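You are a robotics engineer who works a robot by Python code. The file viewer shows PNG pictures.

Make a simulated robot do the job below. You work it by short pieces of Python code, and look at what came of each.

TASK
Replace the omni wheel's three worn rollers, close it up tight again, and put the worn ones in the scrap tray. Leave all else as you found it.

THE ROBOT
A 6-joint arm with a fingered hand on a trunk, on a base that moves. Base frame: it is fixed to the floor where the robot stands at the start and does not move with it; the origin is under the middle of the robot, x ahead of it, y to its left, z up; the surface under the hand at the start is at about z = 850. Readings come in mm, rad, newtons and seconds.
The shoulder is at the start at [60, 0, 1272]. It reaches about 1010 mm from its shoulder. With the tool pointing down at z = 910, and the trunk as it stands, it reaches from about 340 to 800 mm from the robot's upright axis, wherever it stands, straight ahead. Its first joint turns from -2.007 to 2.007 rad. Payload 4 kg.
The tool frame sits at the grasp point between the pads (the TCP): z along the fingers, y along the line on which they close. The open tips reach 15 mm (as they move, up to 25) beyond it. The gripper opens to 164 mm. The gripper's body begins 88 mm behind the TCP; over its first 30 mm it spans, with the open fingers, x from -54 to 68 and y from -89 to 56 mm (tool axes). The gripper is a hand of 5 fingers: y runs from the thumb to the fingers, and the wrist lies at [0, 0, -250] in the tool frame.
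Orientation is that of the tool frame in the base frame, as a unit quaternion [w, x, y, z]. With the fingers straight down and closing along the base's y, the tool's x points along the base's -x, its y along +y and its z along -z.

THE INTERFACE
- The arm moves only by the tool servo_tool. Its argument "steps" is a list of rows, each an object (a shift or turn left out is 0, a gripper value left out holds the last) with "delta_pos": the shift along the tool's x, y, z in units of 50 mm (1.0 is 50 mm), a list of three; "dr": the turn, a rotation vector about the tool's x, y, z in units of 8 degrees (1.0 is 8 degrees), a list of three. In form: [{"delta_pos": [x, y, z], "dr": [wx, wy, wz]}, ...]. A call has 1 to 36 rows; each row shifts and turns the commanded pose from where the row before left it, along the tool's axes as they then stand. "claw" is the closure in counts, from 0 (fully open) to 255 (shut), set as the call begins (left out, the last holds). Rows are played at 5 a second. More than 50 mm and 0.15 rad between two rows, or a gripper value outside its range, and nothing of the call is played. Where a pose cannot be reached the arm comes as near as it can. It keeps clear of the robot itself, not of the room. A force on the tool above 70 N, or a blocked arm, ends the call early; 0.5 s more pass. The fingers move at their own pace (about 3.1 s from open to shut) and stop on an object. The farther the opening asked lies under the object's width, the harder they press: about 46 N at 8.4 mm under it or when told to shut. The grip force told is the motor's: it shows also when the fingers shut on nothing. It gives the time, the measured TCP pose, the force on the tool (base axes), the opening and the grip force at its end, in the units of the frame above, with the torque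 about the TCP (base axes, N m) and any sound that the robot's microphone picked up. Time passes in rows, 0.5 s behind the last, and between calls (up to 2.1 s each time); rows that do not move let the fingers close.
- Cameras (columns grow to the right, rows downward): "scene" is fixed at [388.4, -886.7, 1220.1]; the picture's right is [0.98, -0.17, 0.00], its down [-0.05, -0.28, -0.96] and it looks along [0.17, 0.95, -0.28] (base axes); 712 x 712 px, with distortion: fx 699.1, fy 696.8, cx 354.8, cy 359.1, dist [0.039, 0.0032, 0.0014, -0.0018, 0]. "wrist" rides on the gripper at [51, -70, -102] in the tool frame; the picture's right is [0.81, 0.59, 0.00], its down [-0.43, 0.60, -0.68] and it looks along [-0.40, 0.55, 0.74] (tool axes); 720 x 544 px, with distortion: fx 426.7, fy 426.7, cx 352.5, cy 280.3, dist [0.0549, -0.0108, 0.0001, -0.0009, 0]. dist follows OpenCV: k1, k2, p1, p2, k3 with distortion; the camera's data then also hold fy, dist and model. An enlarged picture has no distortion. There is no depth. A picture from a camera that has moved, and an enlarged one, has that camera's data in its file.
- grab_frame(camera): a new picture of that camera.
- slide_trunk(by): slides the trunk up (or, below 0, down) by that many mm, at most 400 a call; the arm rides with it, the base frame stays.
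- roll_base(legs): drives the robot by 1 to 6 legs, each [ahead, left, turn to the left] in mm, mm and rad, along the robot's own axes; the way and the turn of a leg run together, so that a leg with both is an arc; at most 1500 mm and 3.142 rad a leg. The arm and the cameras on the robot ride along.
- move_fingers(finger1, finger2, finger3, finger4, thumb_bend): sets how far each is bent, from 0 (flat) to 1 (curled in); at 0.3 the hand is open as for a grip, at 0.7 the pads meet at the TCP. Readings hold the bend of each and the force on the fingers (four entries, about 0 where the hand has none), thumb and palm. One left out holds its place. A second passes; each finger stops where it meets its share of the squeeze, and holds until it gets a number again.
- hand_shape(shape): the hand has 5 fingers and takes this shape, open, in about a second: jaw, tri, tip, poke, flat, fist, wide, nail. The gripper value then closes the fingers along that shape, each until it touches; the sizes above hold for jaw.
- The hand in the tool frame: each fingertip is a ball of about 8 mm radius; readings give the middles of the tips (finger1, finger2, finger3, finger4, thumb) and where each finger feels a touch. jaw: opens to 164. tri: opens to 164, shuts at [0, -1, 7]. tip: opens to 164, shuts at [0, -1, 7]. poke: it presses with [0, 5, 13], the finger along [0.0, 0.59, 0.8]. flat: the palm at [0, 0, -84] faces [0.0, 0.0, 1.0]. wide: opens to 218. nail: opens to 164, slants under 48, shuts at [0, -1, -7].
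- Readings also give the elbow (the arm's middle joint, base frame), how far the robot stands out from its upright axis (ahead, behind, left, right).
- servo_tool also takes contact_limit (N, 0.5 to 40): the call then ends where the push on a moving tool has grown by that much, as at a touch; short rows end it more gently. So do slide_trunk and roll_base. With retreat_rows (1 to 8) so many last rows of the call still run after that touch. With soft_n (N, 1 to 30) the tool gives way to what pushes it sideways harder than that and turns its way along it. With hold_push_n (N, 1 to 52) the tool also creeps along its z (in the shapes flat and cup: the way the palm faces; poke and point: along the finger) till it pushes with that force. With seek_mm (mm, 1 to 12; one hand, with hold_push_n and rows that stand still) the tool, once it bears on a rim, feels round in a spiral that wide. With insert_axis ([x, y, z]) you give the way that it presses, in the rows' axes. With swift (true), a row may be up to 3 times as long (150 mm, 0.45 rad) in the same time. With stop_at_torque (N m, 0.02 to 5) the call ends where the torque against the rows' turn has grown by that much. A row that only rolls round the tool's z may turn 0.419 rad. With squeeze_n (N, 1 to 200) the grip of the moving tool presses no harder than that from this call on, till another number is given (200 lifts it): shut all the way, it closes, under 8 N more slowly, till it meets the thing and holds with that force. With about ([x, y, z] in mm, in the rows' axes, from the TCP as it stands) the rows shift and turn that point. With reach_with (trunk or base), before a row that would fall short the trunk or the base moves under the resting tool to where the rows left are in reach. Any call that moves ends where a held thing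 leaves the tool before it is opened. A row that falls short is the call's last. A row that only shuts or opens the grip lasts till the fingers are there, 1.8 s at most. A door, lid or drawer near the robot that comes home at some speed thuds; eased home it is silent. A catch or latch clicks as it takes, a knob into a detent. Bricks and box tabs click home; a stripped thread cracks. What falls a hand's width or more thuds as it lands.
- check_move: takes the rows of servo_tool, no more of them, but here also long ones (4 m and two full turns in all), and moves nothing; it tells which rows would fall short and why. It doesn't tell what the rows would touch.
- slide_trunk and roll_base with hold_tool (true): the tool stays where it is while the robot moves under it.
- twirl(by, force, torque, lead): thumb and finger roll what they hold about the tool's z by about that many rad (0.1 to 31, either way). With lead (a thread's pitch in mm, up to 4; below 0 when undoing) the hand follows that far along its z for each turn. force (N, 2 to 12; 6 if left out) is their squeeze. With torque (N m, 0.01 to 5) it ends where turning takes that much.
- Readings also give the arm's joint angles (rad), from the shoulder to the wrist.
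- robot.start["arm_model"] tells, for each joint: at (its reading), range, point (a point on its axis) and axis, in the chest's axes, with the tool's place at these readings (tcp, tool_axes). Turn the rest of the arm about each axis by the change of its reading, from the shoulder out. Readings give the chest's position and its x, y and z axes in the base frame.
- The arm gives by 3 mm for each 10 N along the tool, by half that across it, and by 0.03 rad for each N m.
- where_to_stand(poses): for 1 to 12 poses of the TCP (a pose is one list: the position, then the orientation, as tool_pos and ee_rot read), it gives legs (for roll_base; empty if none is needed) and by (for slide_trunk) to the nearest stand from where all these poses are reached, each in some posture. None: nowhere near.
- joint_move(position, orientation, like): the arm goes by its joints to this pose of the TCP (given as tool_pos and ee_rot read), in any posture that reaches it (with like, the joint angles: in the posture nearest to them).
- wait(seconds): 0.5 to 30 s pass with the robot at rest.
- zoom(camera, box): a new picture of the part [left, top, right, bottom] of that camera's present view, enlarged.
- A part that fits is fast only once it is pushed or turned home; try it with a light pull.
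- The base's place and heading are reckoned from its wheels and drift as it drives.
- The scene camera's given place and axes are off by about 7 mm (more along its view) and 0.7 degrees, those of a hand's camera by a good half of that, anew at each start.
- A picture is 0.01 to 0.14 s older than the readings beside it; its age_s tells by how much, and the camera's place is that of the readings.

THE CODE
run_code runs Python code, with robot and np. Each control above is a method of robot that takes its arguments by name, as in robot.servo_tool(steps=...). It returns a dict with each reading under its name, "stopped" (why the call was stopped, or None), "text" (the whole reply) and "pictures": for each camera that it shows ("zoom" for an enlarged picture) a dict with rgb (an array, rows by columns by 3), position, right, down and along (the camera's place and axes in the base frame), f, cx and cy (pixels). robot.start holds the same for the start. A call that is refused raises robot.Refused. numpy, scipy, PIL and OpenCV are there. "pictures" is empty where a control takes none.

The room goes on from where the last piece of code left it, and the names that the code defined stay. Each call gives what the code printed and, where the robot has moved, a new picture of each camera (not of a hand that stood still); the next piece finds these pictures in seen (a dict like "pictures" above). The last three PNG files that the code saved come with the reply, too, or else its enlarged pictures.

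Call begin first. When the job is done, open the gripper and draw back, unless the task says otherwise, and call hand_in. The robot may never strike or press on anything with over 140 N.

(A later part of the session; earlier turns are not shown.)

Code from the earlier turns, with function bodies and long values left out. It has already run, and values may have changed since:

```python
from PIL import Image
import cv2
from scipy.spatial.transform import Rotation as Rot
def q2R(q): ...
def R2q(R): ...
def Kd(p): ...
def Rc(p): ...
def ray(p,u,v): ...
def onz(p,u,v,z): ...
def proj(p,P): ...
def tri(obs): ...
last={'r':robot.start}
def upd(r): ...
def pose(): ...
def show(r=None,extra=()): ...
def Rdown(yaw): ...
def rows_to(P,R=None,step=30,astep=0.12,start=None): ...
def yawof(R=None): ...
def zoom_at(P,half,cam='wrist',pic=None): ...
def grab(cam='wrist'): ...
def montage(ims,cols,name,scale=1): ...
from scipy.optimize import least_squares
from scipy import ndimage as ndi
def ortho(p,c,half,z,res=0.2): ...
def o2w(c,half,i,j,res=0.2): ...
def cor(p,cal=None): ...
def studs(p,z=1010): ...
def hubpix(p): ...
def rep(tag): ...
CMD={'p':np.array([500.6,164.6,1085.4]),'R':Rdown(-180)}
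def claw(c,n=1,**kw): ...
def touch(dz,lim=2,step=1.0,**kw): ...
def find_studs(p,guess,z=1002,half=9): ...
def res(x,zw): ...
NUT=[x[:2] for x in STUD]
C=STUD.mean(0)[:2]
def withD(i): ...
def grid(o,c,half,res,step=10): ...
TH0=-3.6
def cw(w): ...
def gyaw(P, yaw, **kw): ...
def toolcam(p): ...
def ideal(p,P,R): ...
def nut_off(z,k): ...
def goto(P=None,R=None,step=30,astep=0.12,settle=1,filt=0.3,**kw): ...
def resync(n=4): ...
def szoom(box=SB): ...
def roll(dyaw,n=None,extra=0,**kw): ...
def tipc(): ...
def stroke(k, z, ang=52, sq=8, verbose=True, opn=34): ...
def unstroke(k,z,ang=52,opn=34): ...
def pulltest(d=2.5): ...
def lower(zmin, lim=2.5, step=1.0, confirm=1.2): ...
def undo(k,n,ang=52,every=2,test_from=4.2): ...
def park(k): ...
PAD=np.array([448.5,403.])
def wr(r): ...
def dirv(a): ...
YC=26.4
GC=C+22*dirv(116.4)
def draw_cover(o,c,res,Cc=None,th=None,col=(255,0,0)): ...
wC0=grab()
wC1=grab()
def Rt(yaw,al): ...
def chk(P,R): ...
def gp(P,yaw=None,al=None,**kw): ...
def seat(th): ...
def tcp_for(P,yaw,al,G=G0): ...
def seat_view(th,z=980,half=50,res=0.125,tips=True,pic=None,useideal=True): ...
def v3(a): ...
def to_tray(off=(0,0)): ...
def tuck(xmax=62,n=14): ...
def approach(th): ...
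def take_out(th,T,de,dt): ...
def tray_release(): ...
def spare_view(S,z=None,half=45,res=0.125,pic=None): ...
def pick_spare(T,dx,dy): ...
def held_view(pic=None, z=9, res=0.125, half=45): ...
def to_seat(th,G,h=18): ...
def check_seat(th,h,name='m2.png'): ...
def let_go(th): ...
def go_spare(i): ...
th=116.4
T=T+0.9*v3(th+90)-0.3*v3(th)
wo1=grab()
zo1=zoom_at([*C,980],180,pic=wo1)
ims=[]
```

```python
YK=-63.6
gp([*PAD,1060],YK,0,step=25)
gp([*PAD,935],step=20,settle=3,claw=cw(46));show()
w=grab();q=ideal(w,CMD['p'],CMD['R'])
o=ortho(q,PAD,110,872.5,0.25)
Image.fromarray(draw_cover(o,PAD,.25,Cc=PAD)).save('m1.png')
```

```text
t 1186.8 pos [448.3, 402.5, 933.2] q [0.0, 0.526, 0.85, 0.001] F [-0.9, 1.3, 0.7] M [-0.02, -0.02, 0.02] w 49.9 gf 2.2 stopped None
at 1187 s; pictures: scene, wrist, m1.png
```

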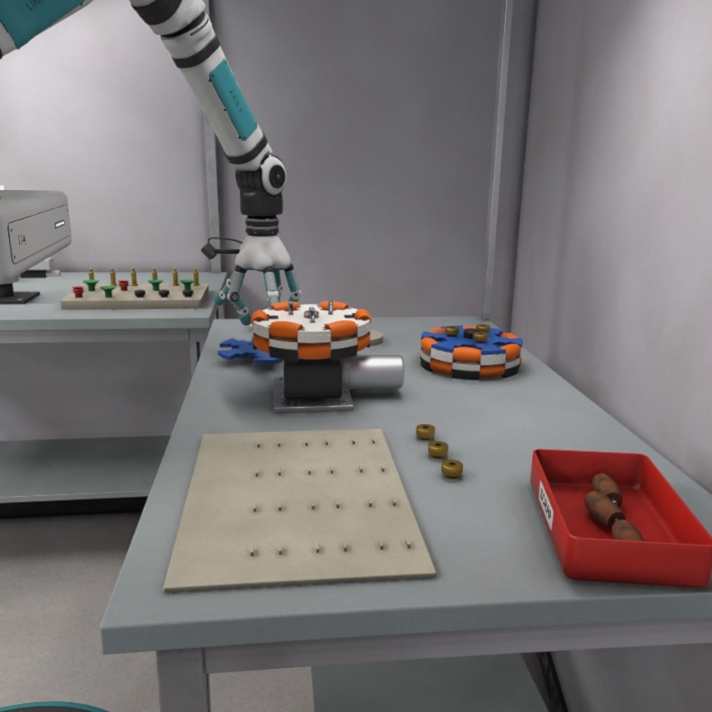

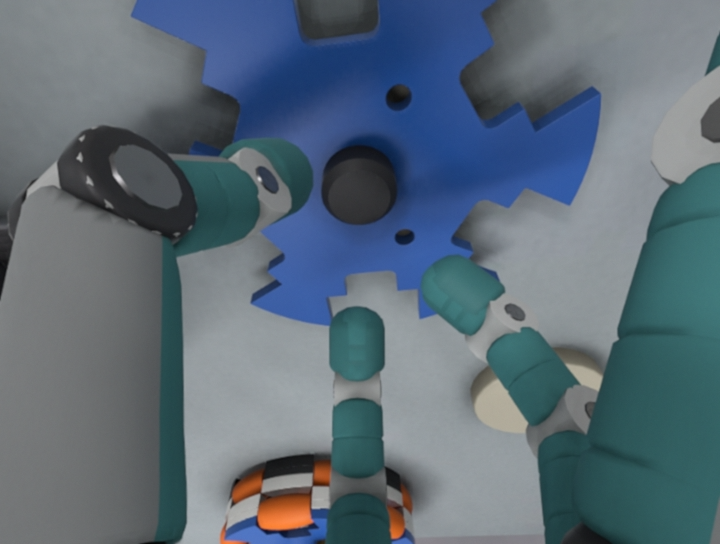

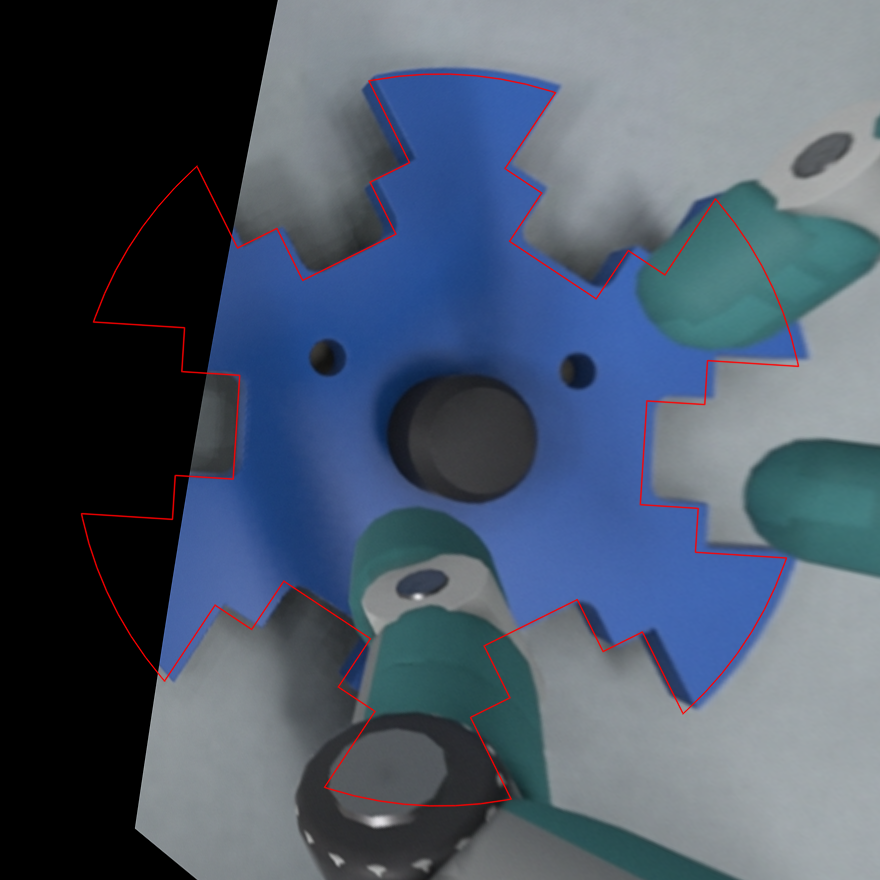

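```python
CV=PAD+[2.0,0.85]
def cover_pts():
    P=[];N=[]
    for k in range(6):
        e=dirv(60*k);t=dirv(60*k+90)
        for s in(-1,1):
            for r_ in np.linspace(68,86,5): P.append(r_*e+s*24*t);N.append(-s*t)
            for l in (16,18.5,21): P.append(65.5*e+s*l*t);N.append(e)
            for r_ in (57,60,63): P.append(r_*e+s*13*t);N.append(-s*t)
        for l in (-8,-4,0,4,8): P.append(51*e+l*t);N.append(e)
        for b in np.linspace(18,42,9): P.append(91.6*dirv(60*k+b));N.append(dirv(60*k+b))
    return np.array(P),np.array(N)
CP,CN=cover_pts()
def fit_cover(q,x0,tilt=False,vis=None):
    # x=(x,y,ztop,theta,rx,ry) ; q = picture with camera pose
    rgb=q['rgb'].astype(np.float32);bl=(rgb[...,2]-np.maximum(rgb[...,0],rgb[...,1]))/(rgb.sum(2)+30)
    teal=((rgb[...,1]-rgb[...,0])/(rgb.sum(2)+30)>0.07)&(bl<0.04)
    tl=ndi.binary_dilation(ndi.binary_opening(teal,iterations=3),iterations=5)
    x=np.array(x0,float);H,W=bl.shape
    def world(x,P3): return (Rot.from_rotvec(np.radians([x[4],x[5],0]))*Rot.from_euler('z',x[3],degrees=True)).apply(P3)+x[:3]
    for it,rng in enumerate([4,2.5,1.5,1.5]):
        Rz=Rot.from_euler('z',x[3],degrees=True);N3=np.c_[CN,np.zeros(len(CN))];P3=np.c_[CP,np.zeros(len(CP))]
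        facing=((q['position']-world(x,P3))*Rz.apply(N3)).sum(1)>0
        P3[facing,2]=-8
        ss=np.linspace(-rng,rng,41);obs=[]
        for P_,N_ in zip(P3,N3):
            uv=proj(q,world(x,P_+ss[:,None]*N_))
            if uv.min()<2 or uv[:,0].max()>W-3 or uv[:,1].max()>H-3: continue
            if tl[uv[:,1].astype(int),uv[:,0].astype(int)].any(): continue
            v=ndi.map_coordinates(bl,[uv[:,1],uv[:,0]],order=1)
            a,b=v[:4].mean(),v[-4:].mean()
            if a<0.1 or b>0.06 : continue
            m=(a+b)/2;i=np.argmax(v<m);f=(v[i-1]-m)/(v[i-1]-v[i]+1e-9);obs.append((P_,N_,uv[i-1]+f*(uv[i]-uv[i-1])))
        Pp=np.array([o[0] for o in obs]);Nn=np.array([o[1] for o in obs]);U=np.array([o[2] for o in obs])
        Tn=np.c_[-Nn[:,1],Nn[:,0],np.zeros(len(Nn))]
        def rs(y):
            a=proj(q,world(y,Pp));b=proj(q,world(y,Pp+Tn))-a;b/=np.linalg.norm(b,axis=1)[:,None]
            d=U-a;return np.r_[d[:,0]*b[:,1]-d[:,1]*b[:,0],y[4:6]*(0.01 if tilt else 30)]
        s=least_squares(rs,x,loss='soft_l1',f_scale=0.5);x=s.x
    if vis:
        im=q['rgb'].copy()
        for u in U: cv2.circle(im,(int(round(u[0])),int(round(u[1]))),1,(255,0,0),-1)
        Image.fromarray(im).save(vis)
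    return x,len(obs),float(np.median(np.abs(s.fun)))
print(fit_cover(q,[*CV,872.5,-3.1,0,0]));print(fit_cover(q,[*CV,872.5,-3.1,0,0],tilt=True))
gp([*CV,903],step=8,settle=1,claw=cw(42))
r=gp([*CV,887.5],step=2,settle=2,contact_limit=3,filt=0);show(extra=['finger forces'])
r=claw(255,7,squeeze_n=15);show(extra=['fingertips','finger forces','touch'])
r=gp([*CV,900],step=2,settle=3,filt=0);show(extra=['finger forces','touch'])
w=grab();q=ideal(w,CMD['p'],CMD['R'])
x,n,e=fit_cover(q,[*CV,885,-3.1,0,0],tilt=True,vis='m1.png');print(x-np.r_[CMD['p'],TH0,0,0],n,e)
```

```text
(array([450.348, 403.951, 873.374,  -2.954,  -0.002,   0.007]), 113, 0.3091810180993442)
(array([450.292, 403.968, 873.566,  -3.044,  -0.172,   0.267]), 117, 0.29111079281212937)
t 1190.4 pos [451.1, 402.8, 888.0] q [0.0, 0.526, 0.85, 0.001] F [-0.5, 0.2, -0.2] M [-0.04, 0.0, -0.01] w 42.3 gf 0.0 stopped None
   finger forces [0.1, 0.0, 0.0, 0.0, 0.0, 0.0]
t 1193.0 pos [451.1, 402.8, 888.0] q [0.0, 0.526, 0.85, 0.001] F [0.7, -0.2, 0.6] M [-0.02, -0.04, 0.0] w 25.6 gf 14.9 stopped None
   fingertips [[99.0, -32.1, 0.7], [12.0, 16.9, 6.3], [-11.6, 17.9, 6.5], [-92.2, -30.3, 4.3], [0.0, -18.2, 6.1]]
   finger forces [0.0, 8.6, 7.4, 0.1, 13.2, 0.1]
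   touch [None, [8.8, 12.2, 6.7], [-7.7, 13.0, 5.7], None, [0.3, -13.8, 6.4]]
t 1195.1 pos [451.1, 405.2, 900.6] q [0.0, 0.526, 0.85, 0.001] F [-0.3, 0.0, 0.1] M [0.01, 0.01, 0.03] w 25.5 gf 14.6 stopped None
   finger forces [0.0, 9.0, 7.2, 0.0, 13.3, 0.1]
   touch [None, [8.5, 12.2, 6.0], [-8.2, 12.5, 6.2], None, [-0.1, -14.8, 5.7]]
[ -1.857  -0.318 -28.322   0.544  -0.33   -0.059] 63 0.4019029929210995
at 1195 s; pictures: scene, wrist, m1.png
```

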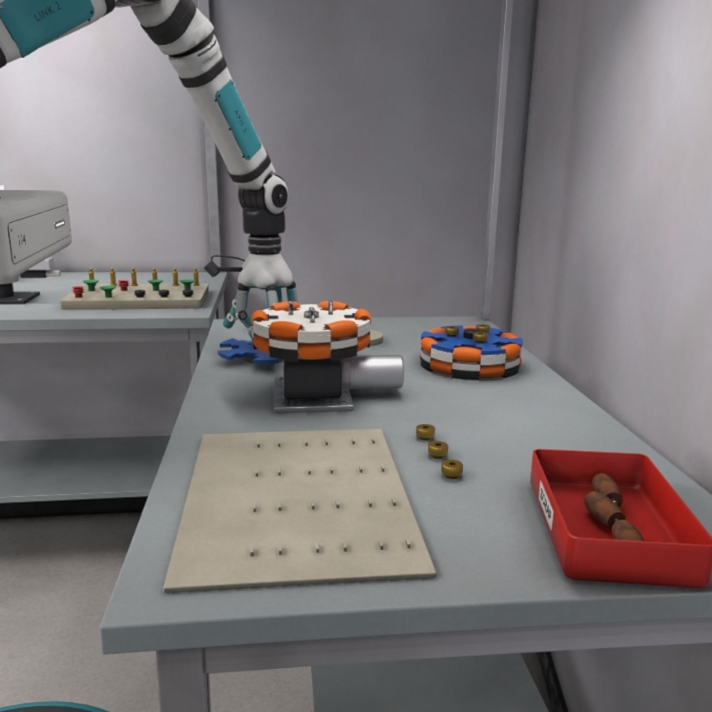

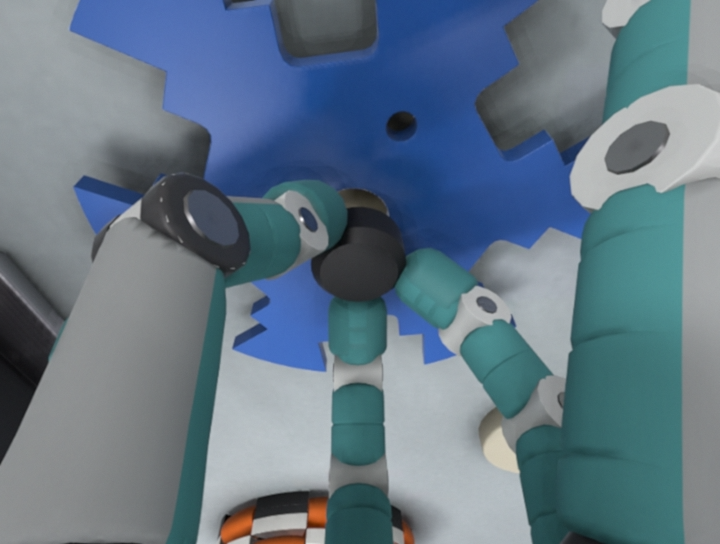

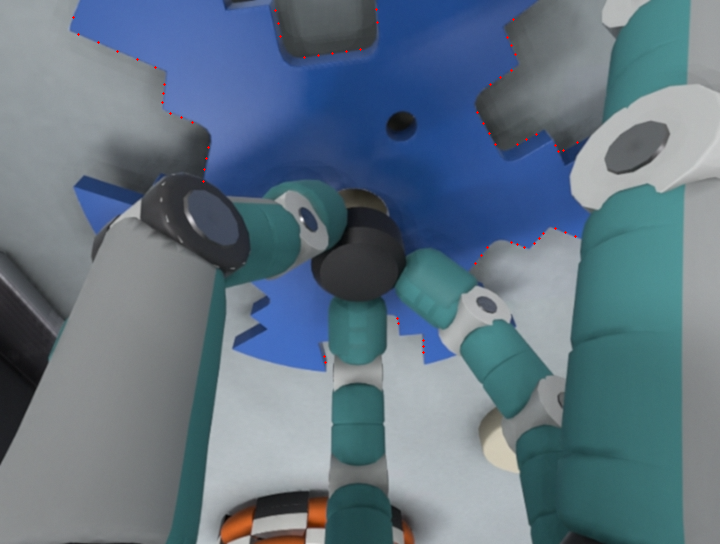

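```python
CAPG=887.5-872.5
gp([*CV,935],step=8,settle=2)
wk=grab();zk=zoom_at([*CV,872],70,pic=wk)
gp([*CV,1060],step=20)
CAPP=np.array([715.,-70])
gp([620,100,1060],-40,0,step=25,settle=2)
s=zoom_at(CMD['p']-[0,0,8],45,cam='scene')
montage([zk['rgb'],s['rgb'][80:626]],2,'m1.png')
gp([*CAPP,1040],-90,0,step=25)
gp([*CAPP,900],step=20,settle=2);gp([*CAPP,876],step=8)
r=lower(862);show(extra=['finger forces','touch'])
```

```text
STOPPED stopped in row 13: the force on the tool changed by as much as was asked; the commanded pose now lies on the row's line, as far along as the tool got
t 1212.6 pos [715.8, -69.7, 864.6] q [-0.002, 0.705, 0.709, 0.0] F [-0.2, 0.9, 3.1] M [0.01, 0.02, 0.03] w 26.3 gf 15.5 stopped None
   finger forces [0.0, 9.9, 7.5, 0.0, 14.2, 0.0]
   touch [None, [10.0, 11.6, 6.1], [-8.0, 12.2, 5.8], None, [-0.5, -14.7, 5.5]]
at 1213 s; pictures: scene, wrist, m1.png
```

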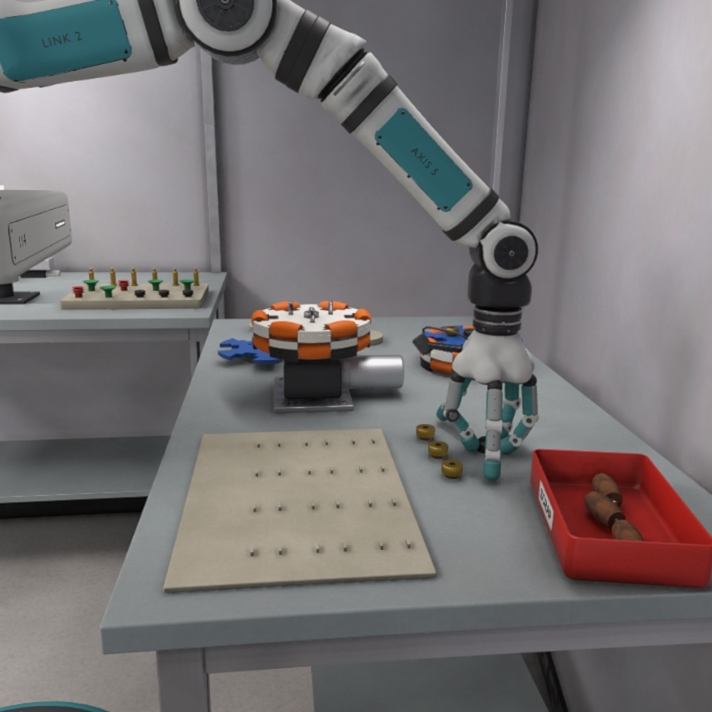

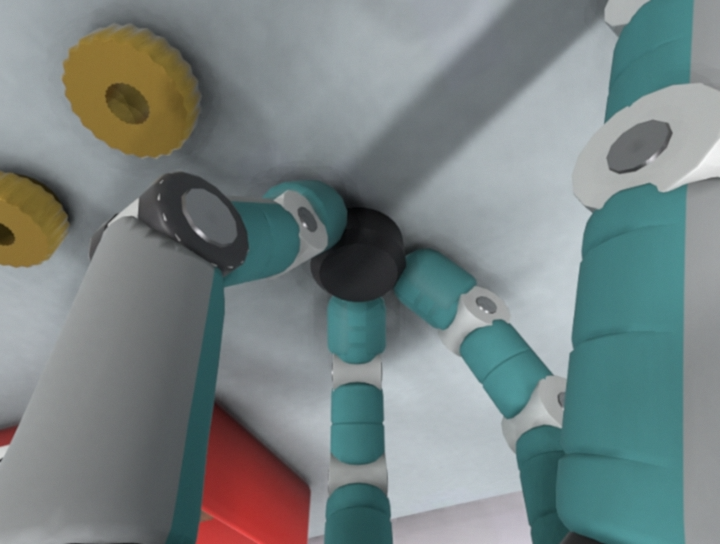

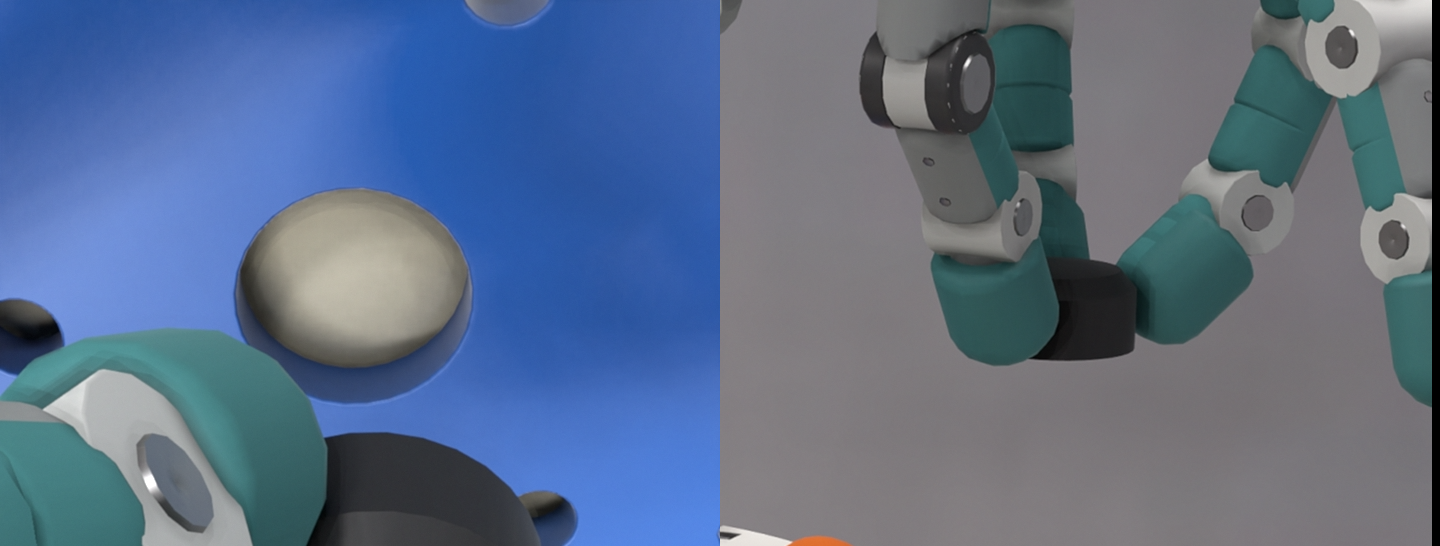

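```python
CAPPARK=np.array(last['r']['tool_pos'])
gp(CMD['p']+[0,0,0.7],filt=0)
claw(cw(42),3)
gp(CMD['p']+[0,0,40],step=8,settle=2);wcap=grab()
gp([*CAPP,1060],step=30)
GP=CV+22*dirv(116.4)
gp([*GP,1060],YC,0,step=25,claw=cw(151))
gp([*GP,940],step=20,settle=2)
gp([*GP,905],step=10,settle=3);show()
w=grab();q=ideal(w,CMD['p'],CMD['R'])
x,n,e=fit_cover(q,[*CV,872.5,-3.1,0,0],tilt=False);print(x,n,e)
x2,n,e=fit_cover(q,x,tilt=True,vis='m1.png');print(x2,n,e)
# the first grip, for comparison (cover relative to the tool)
for pic in [wC0,wC1]:
    q0=ideal(pic,[*GC,992.3],Rdown(YC));print(fit_cover(q0,[*C,988,TH0,0,0],tilt=True)[0]-np.r_[C,988,TH0,0,0])
```

```text
t 1227.0 pos [439.3, 424.0, 906.2] q [0.0, -0.229, 0.973, 0.001] F [-0.4, -0.2, 0.0] M [-0.01, -0.01, 0.0] w 152.2 gf 0.1 stopped None
[449.909 402.027 872.672  -3.05   -0.008  -0.003] 117 0.3199895567014898
[449.889 402.008 872.811  -3.051  -0.198  -0.045] 117 0.27254423950622303
[ 1.475  1.175  1.398  0.242 -1.028 -0.131]
[ 1.492 -0.182  0.265  0.341 -0.019 -0.159]
at 1227 s; pictures: scene, wrist, m1.png
```

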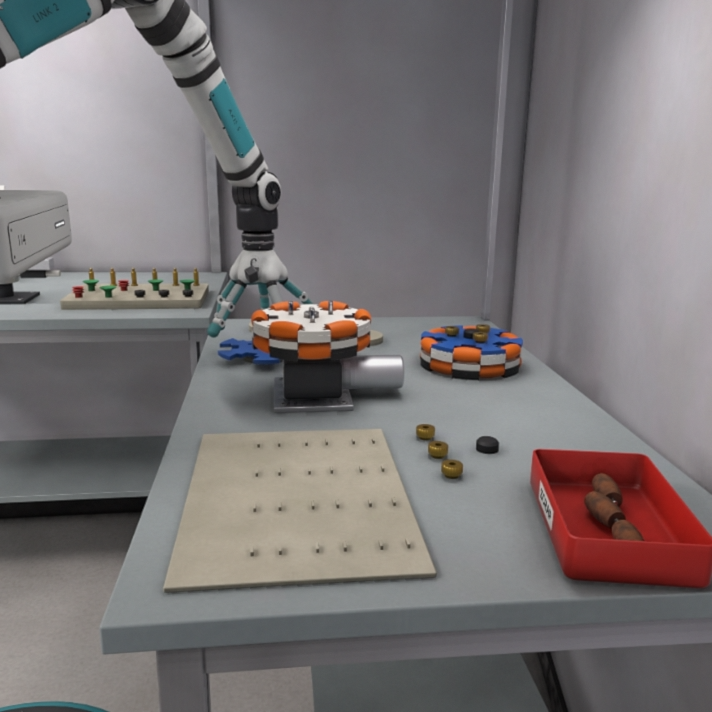

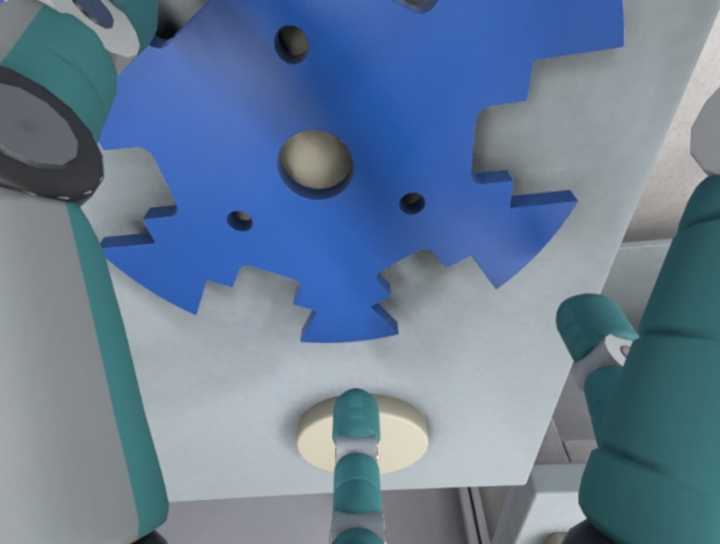

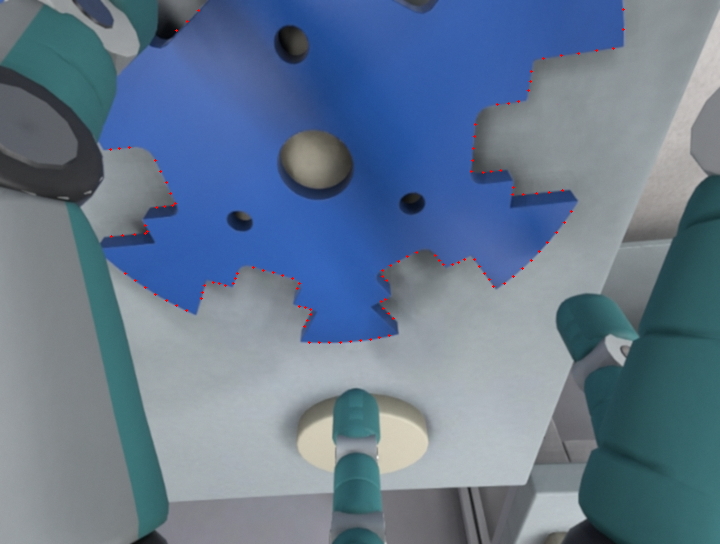

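```python
GP=x[:2]+22*dirv(116.9)
gp([*GP,890],26.9,0,step=8,filt=0)
r=gp([*GP,x[2]+4.3],step=1.5,settle=2,contact_limit=3,filt=0);show(extra=['finger forces'])
r=claw(255,8,squeeze_n=14);show(extra=['fingertips','finger forces','touch'])
r=gp(CMD['p']+[0,0,12],step=2,settle=2,filt=0);show(extra=['finger forces','mean force'])
r=gp(CMD['p']+[0,0,30],step=8,settle=2);show(extra=['finger forces','mean force'])
w=grab();q=ideal(w,CMD['p'],CMD['R'])
x0=np.r_[CMD['p'][:2]-22*dirv(116.9),CMD['p'][2]-4.3,-3.05,0,0]
xh,n,e=fit_cover(q,x0,tilt=True,vis='m1.png');print(xh-x0,n,e)
```

```text
t 1230.3 pos [442.9, 422.3, 878.6] q [-0.002, -0.233, 0.973, 0.001] F [0.6, -0.5, -0.5] M [0.0, 0.03, -0.01] w 152.2 gf 0.0 stopped None
   finger forces [0.1, 0.1, 0.0, 0.1, 0.0, 0.0]
t 1232.7 pos [443.0, 422.4, 878.7] q [-0.002, -0.233, 0.973, 0.001] F [1.6, 0.2, 0.6] M [-0.05, 0.02, -0.02] w 146.6 gf 14.1 stopped None
   fingertips [[95.2, -31.9, 2.4], [45.4, 63.7, 7.5], [-45.2, 62.9, 6.8], [-93.3, -30.3, 2.0], [-0.1, -77.8, 7.4]]
   finger forces [2.8, 7.7, 7.3, 2.3, 11.5, 0.0]
   touch [[92.0, -31.4, 6.6], [44.1, 59.0, 7.4], [-43.6, 57.8, 6.9], [-89.7, -30.3, 6.2], [1.0, -74.0, 6.8]]
t 1234.4 pos [440.5, 422.1, 890.2] q [-0.002, -0.233, 0.973, 0.001] F [-0.4, -0.4, -1.7] M [0.02, 0.01, -0.03] w 146.6 gf 14.0 stopped None
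   finger forces [2.6, 8.2, 7.1, 2.1, 11.9, 0.1]
   mean force [-0.13, 0.02, -1.36]
t 1235.8 pos [441.7, 422.2, 921.5] q [-0.002, -0.233, 0.973, 0.001] F [0.2, 1.1, -1.8] M [0.01, 0.01, 0.01] w 146.6 gf 14.1 stopped None
   finger forces [2.2, 8.2, 6.9, 2.0, 11.8, 0.1]
   mean force [0.36, 0.16, -1.19]
[-1.273 -0.971 -2.759 -0.206  0.09  -0.168] 97 0.46578246912031185
at 1236 s; pictures: scene, wrist, m1.png
```

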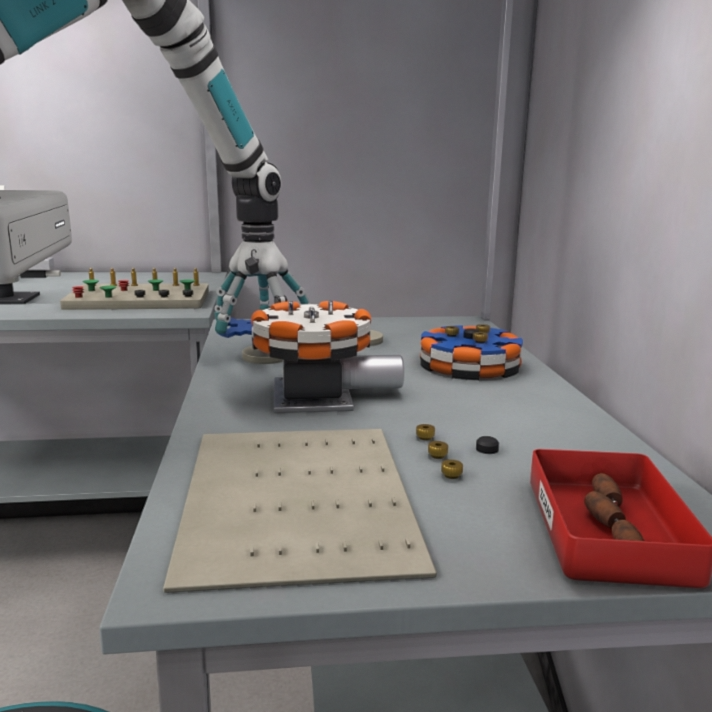

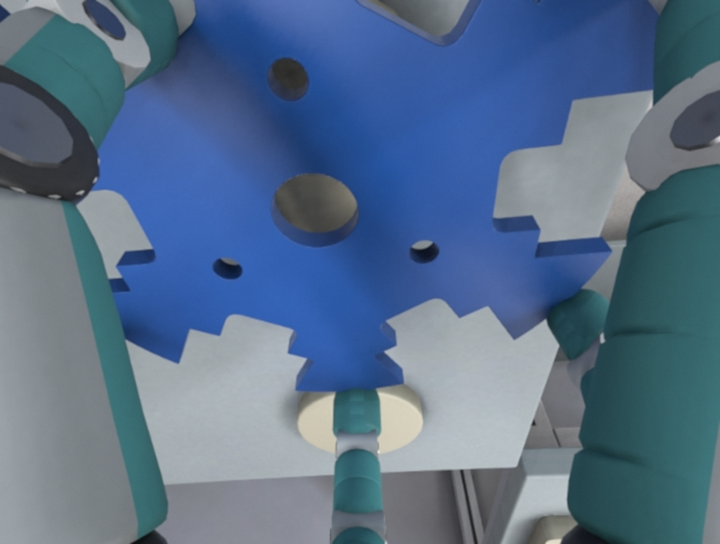

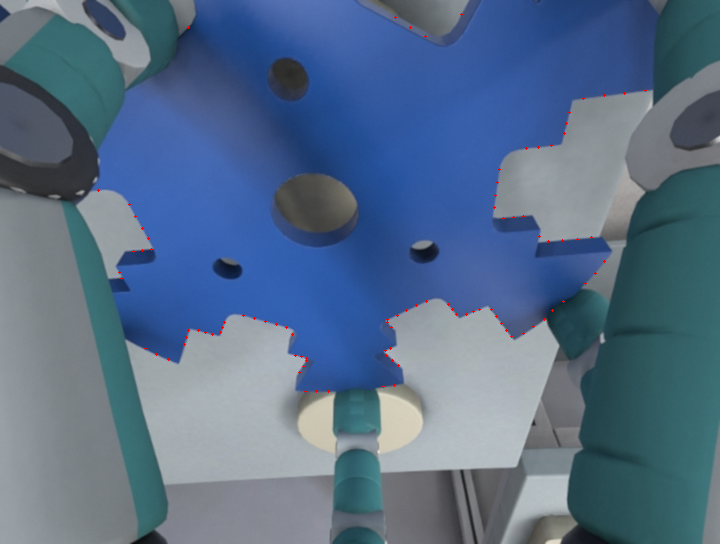

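```python
gp([*GP,885],step=8,filt=0)
r=lower(873,lim=3,confirm=0.0);show();print(CMD['p'])
claw(cw(152),3)
r=gp(CMD['p']+[0,0,-2.0],step=1,settle=2,filt=0);show(extra=['finger forces'])
r=claw(255,8,squeeze_n=14);show(extra=['fingertips','finger forces','touch'])
r=gp(CMD['p']+[0,0,12],step=2,settle=2,filt=0);show(extra=['finger forces','mean force'])
r=gp(CMD['p']+[0,0,30],step=8,settle=2);show(extra=['finger forces','mean force'])
w=grab();q=ideal(w,CMD['p'],CMD['R'])
x0=np.r_[CMD['p'][:2]-22*dirv(116.9),CMD['p'][2]-4.3,-3.05,0,0]
xh,n,e=fit_cover(q,x0,tilt=True);print(xh-x0,n,e)
```

```text
STOPPED stopped in row 10: the force on the tool changed by as much as was asked; the commanded pose now lies on the row's line, as far along as the tool got
t 1241.3 pos [439.7, 421.8, 879.3] q [-0.001, -0.234, 0.972, 0.0] F [-0.2, -0.1, 0.9] M [-0.05, 0.03, 0.04] w 146.1 gf 14.4 stopped None
[439.955 421.647 879.1  ]
t 1244.1 pos [439.8, 422.6, 877.5] q [0.001, -0.233, 0.972, 0.0] F [1.1, 0.3, 1.7] M [-0.06, -0.09, -0.03] w 152.2 gf 0.0 stopped None
   finger forces [1.2, 0.0, 0.0, 1.9, 0.2, 0.0]
t 1245.9 pos [439.8, 422.9, 875.1] q [0.0, -0.234, 0.972, 0.001] F [-0.1, 0.3, 1.0] M [-0.08, -0.02, 0.03] w 140.9 gf 13.4 stopped None
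   fingertips [[98.8, -32.1, -0.6], [46.4, 62.4, 7.6], [-45.0, 60.6, 7.7], [-95.5, -32.3, 1.8], [0.7, -80.3, 6.5]]
   finger forces [0.1, 7.4, 8.2, 0.4, 12.5, 0.0]
   touch [None, [43.6, 58.3, 7.0], [-42.1, 56.1, 7.1], [-89.1, -29.9, 3.6], [1.0, -75.2, 6.4]]
t 1247.6 pos [440.0, 421.6, 889.3] q [0.0, -0.234, 0.972, 0.001] F [0.5, 0.2, -2.7] M [0.03, 0.0, 0.0] w 142.5 gf 14.2 stopped None
   finger forces [0.2, 7.7, 8.1, 0.5, 12.7, 0.0]
   mean force [0.04, 0.17, -1.34]
t 1249.1 pos [439.6, 422.8, 918.5] q [0.0, -0.234, 0.972, 0.001] F [0.0, -1.2, -0.8] M [0.04, 0.03, 0.0] w 144.1 gf 14.2 stopped None
   finger forces [0.5, 7.5, 8.3, 1.9, 12.1, 0.0]
   mean force [-0.38, 0.33, -1.28]
[-1.753 -3.391  0.142 -0.608  0.201 -0.115] 89 0.4762256745754421
at 1249 s; pictures: scene, wrist
```

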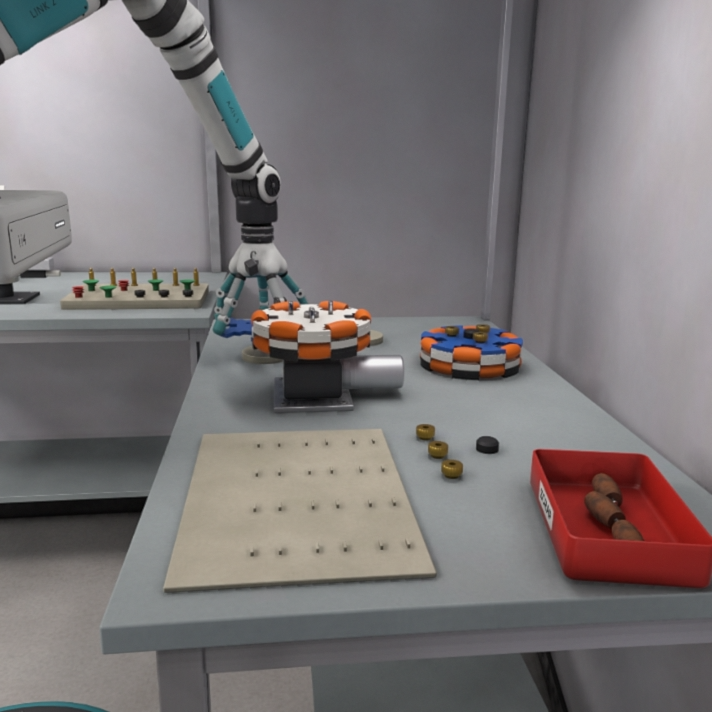

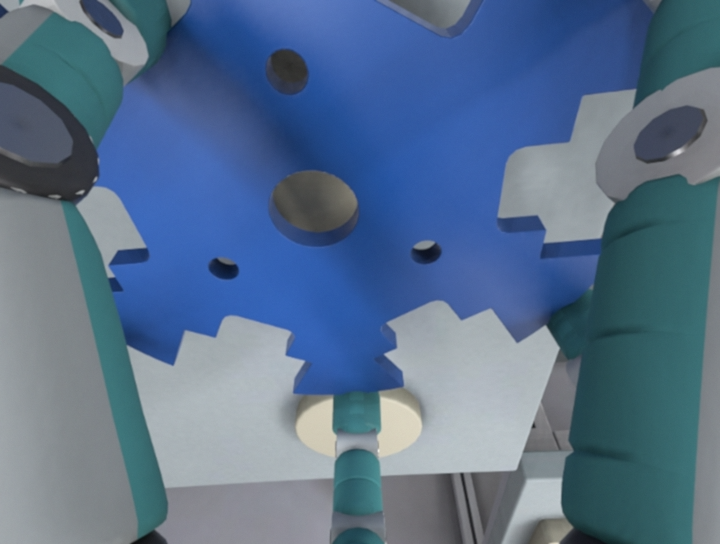

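```python
OFF=xh[:3]-CMD['p'];YC2=26.9+(TH0-xh[3]);print(OFF,YC2)
TC=np.r_[C,988]-OFF
gp([*CMD['p'][:2],1060],step=15)
gp([*TC[:2],1060],YC2,0,step=15,settle=2)
gp(TC+[0,0,40],step=8,settle=2)
r=gp(TC+[0,0,25],step=3,settle=3,contact_limit=3);show(extra=['finger forces'])
def cover_check():
    w=grab();q=ideal(w,CMD['p'],CMD['R'])
    x0=np.r_[CMD['p']+OFF,TH0,0,0]
    xh,n,e=fit_cover(q,x0,tilt=True);print('cover',xh-np.r_[C,988,TH0,0,0],n,e)
    z=zoom_at([*NUT[0],1004],45,pic=w);qz=ideal(z,CMD['p'],CMD['R'])
    o=ortho(qz,NUT[0],12,1002,0.05);n=o.shape[0]
    cv2.circle(o,(n//2,n//2),int(3.2/.05),(0,255,0),1)
    z2=zoom_at([*C,1000],60,pic=w);qz=ideal(z2,CMD['p'],CMD['R'])
    o2=ortho(qz,C,24,988,0.1)
    cv2.circle(o2,(n//2,n//2),120,(0,255,0),1)
    montage([o,o2],2,'m2.png')
    s=szoom([252,260,372,380]);Image.fromarray(s['rgb']).save('m1.png')
    return xh
xc=cover_check()
```

```text
[  8.2   -23.011  -4.158] 26.95829310133099
t 1259.5 pos [503.0, 196.4, 1017.9] q [0.0, -0.234, 0.972, 0.001] F [-0.4, 0.6, -1.8] M [0.0, 0.01, 0.0] w 143.5 gf 13.6 stopped None
   finger forces [0.5, 9.0, 7.4, 2.7, 12.7, 0.1]
cover [ 0.601 -0.373 25.91  -0.284 -0.103  0.208] 82 0.48853554204011873
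at 1259 s; pictures: scene, wrist, m2.png, m1.png
```

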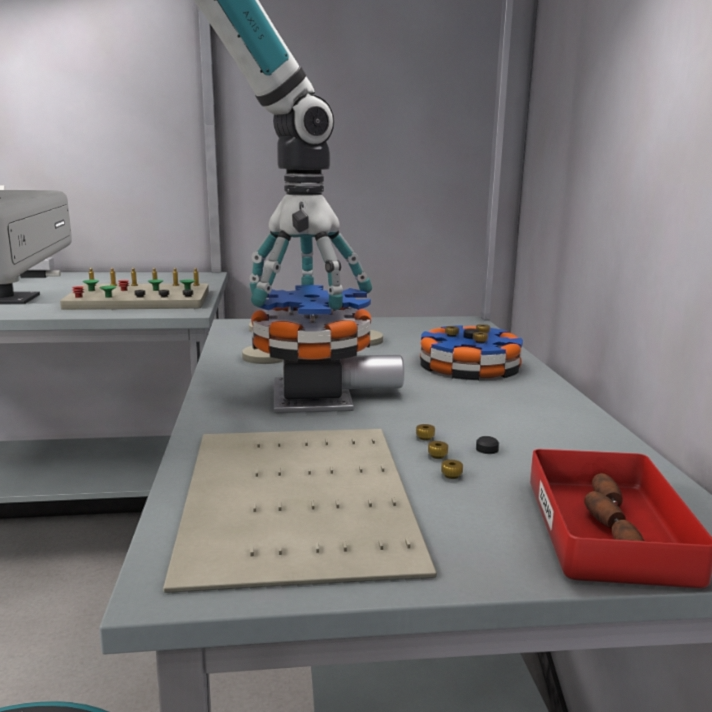

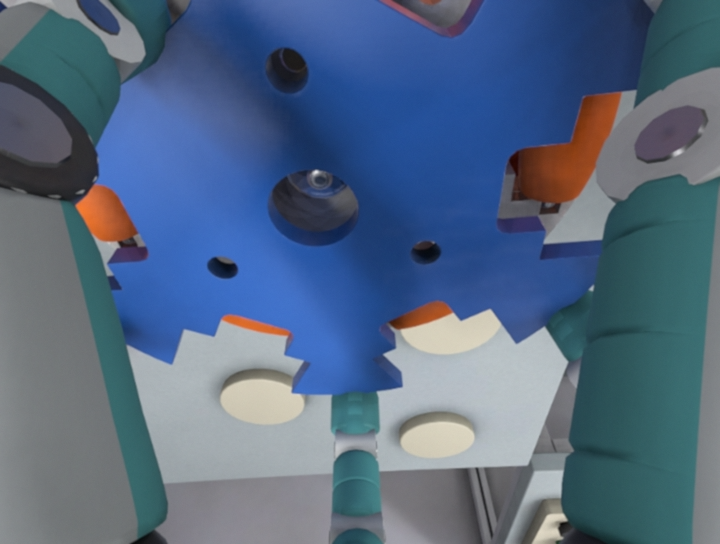

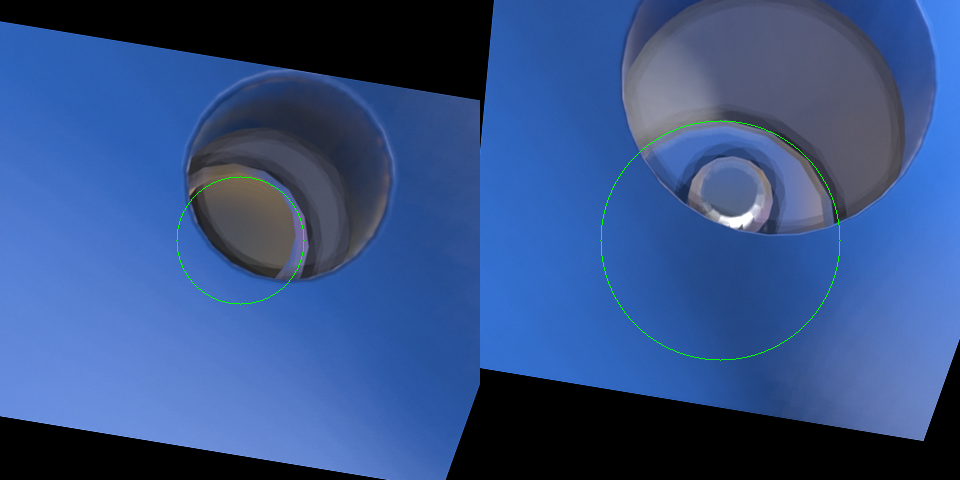

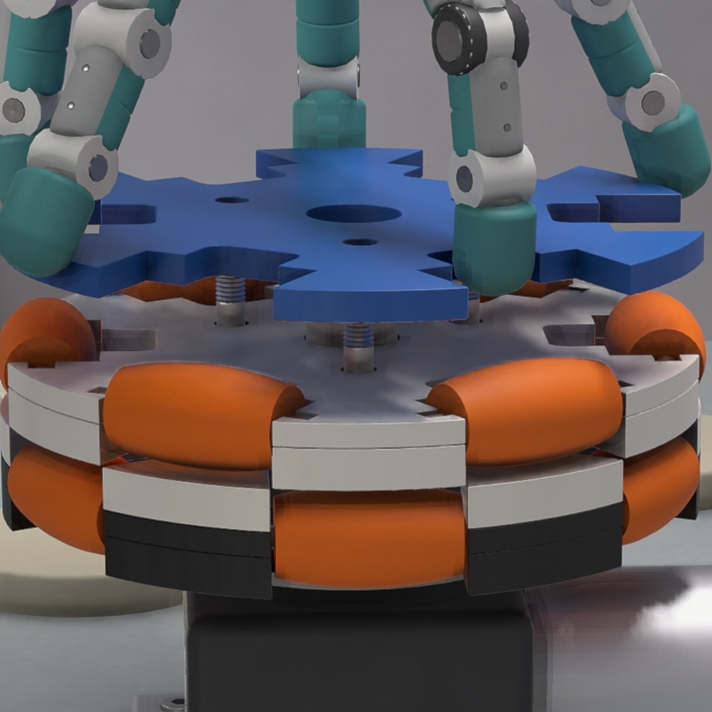

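```python
TC=TC+[-0.7,0.35,0]
gp(TC+[0,0,24.5],YC2+0.15,0,settle=2,filt=0)
r=gp(TC+[0,0,14],step=0.8,settle=2,contact_limit=3,filt=0);show(extra=['finger forces'])
xc=cover_check()
```

```text
t 1264.3 pos [500.8, 197.7, 1005.7] q [0.0, -0.234, 0.972, 0.001] F [0.4, -0.2, -1.0] M [0.06, 0.01, 0.07] w 142.9 gf 13.8 stopped None
   finger forces [0.6, 9.2, 6.7, 2.4, 13.3, 0.0]
cover [-0.374 -0.201 14.897  0.058 -0.305  0.243] 81 0.43834739656557986
at 1264 s; pictures: scene, wrist, m2.png, m1.png
```

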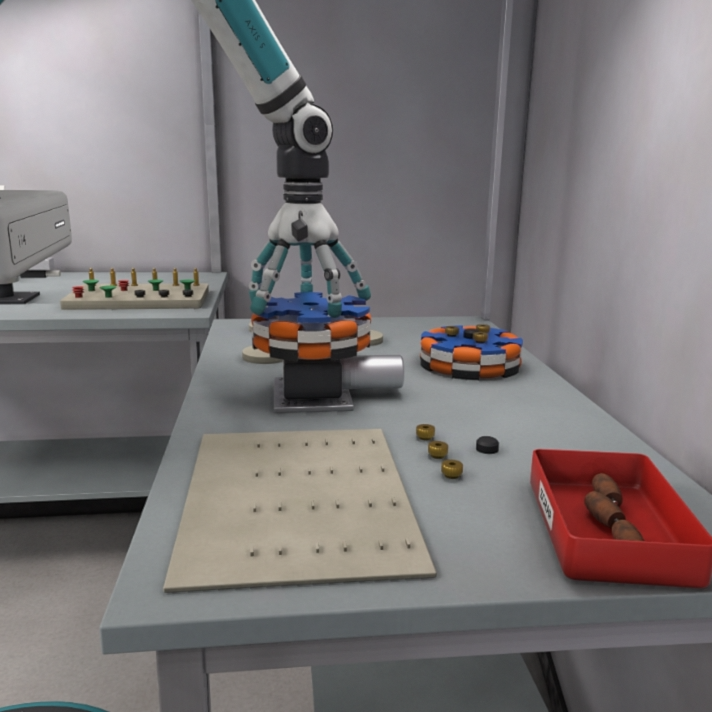

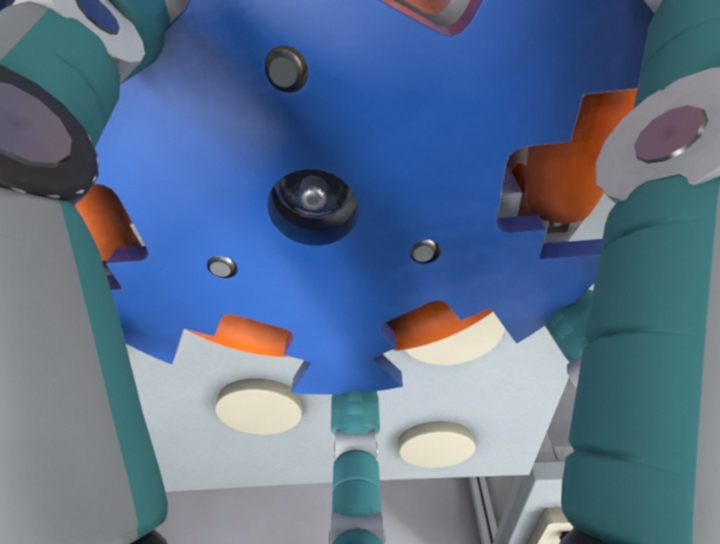

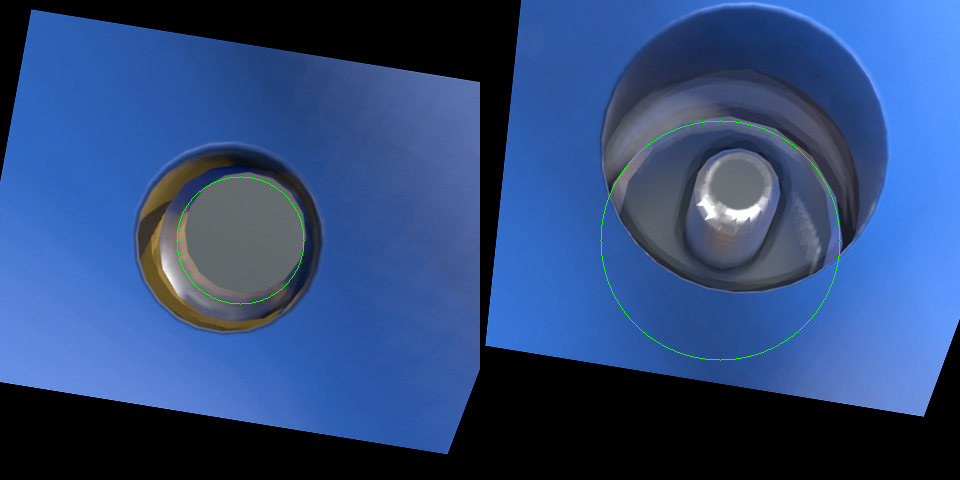

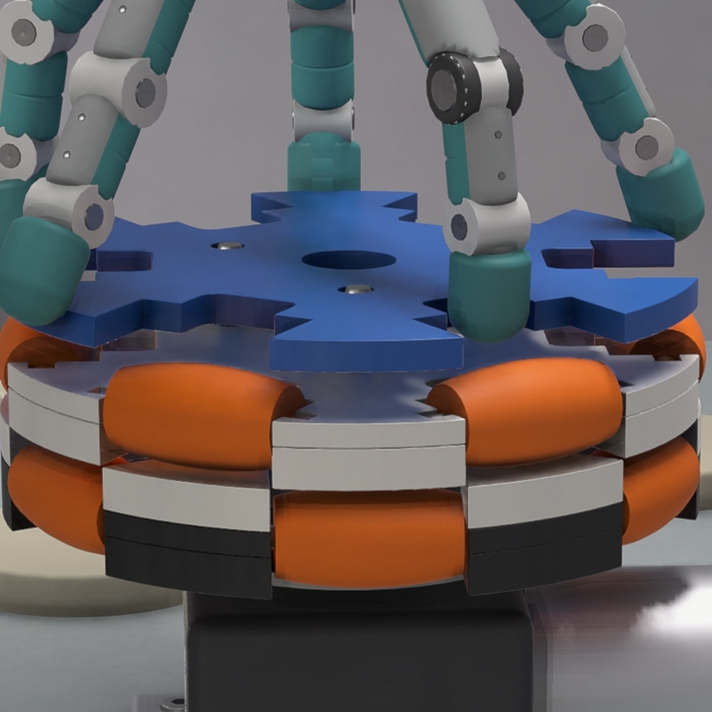

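```python
TC=TC+[0.55,0.15,0]
gp(TC+[0,0,13.5],settle=2,filt=0)
r=lower(TC[2]-3,lim=3.5,step=0.8,confirm=0.5);show(extra=['finger forces','touch']);print(CMD['p']-TC)
xc=cover_check()
```

```text
STOPPED stopped in row 13: the force on the tool changed by as much as was asked; the commanded pose now lies on the row's line, as far along as the tool got
t 1268.9 pos [500.9, 196.7, 997.0] q [-0.001, -0.234, 0.972, -0.002] F [0.1, 0.8, 1.6] M [-0.2, 0.02, 0.04] w 142.4 gf 14.2 stopped None
   finger forces [0.8, 9.1, 6.8, 2.4, 12.6, 0.1]
   touch [[94.1, -30.4, 2.7], [43.9, 57.0, 6.8], [-41.3, 55.3, 6.4], [-88.0, -29.8, 4.1], [1.0, -76.3, 4.9]]
[0.    0.    4.842]
cover [ 0.206 -0.248  6.302  0.157 -0.822  0.551] 80 0.497498231159708
at 1269 s; pictures: scene, wrist, m2.png, m1.png
```

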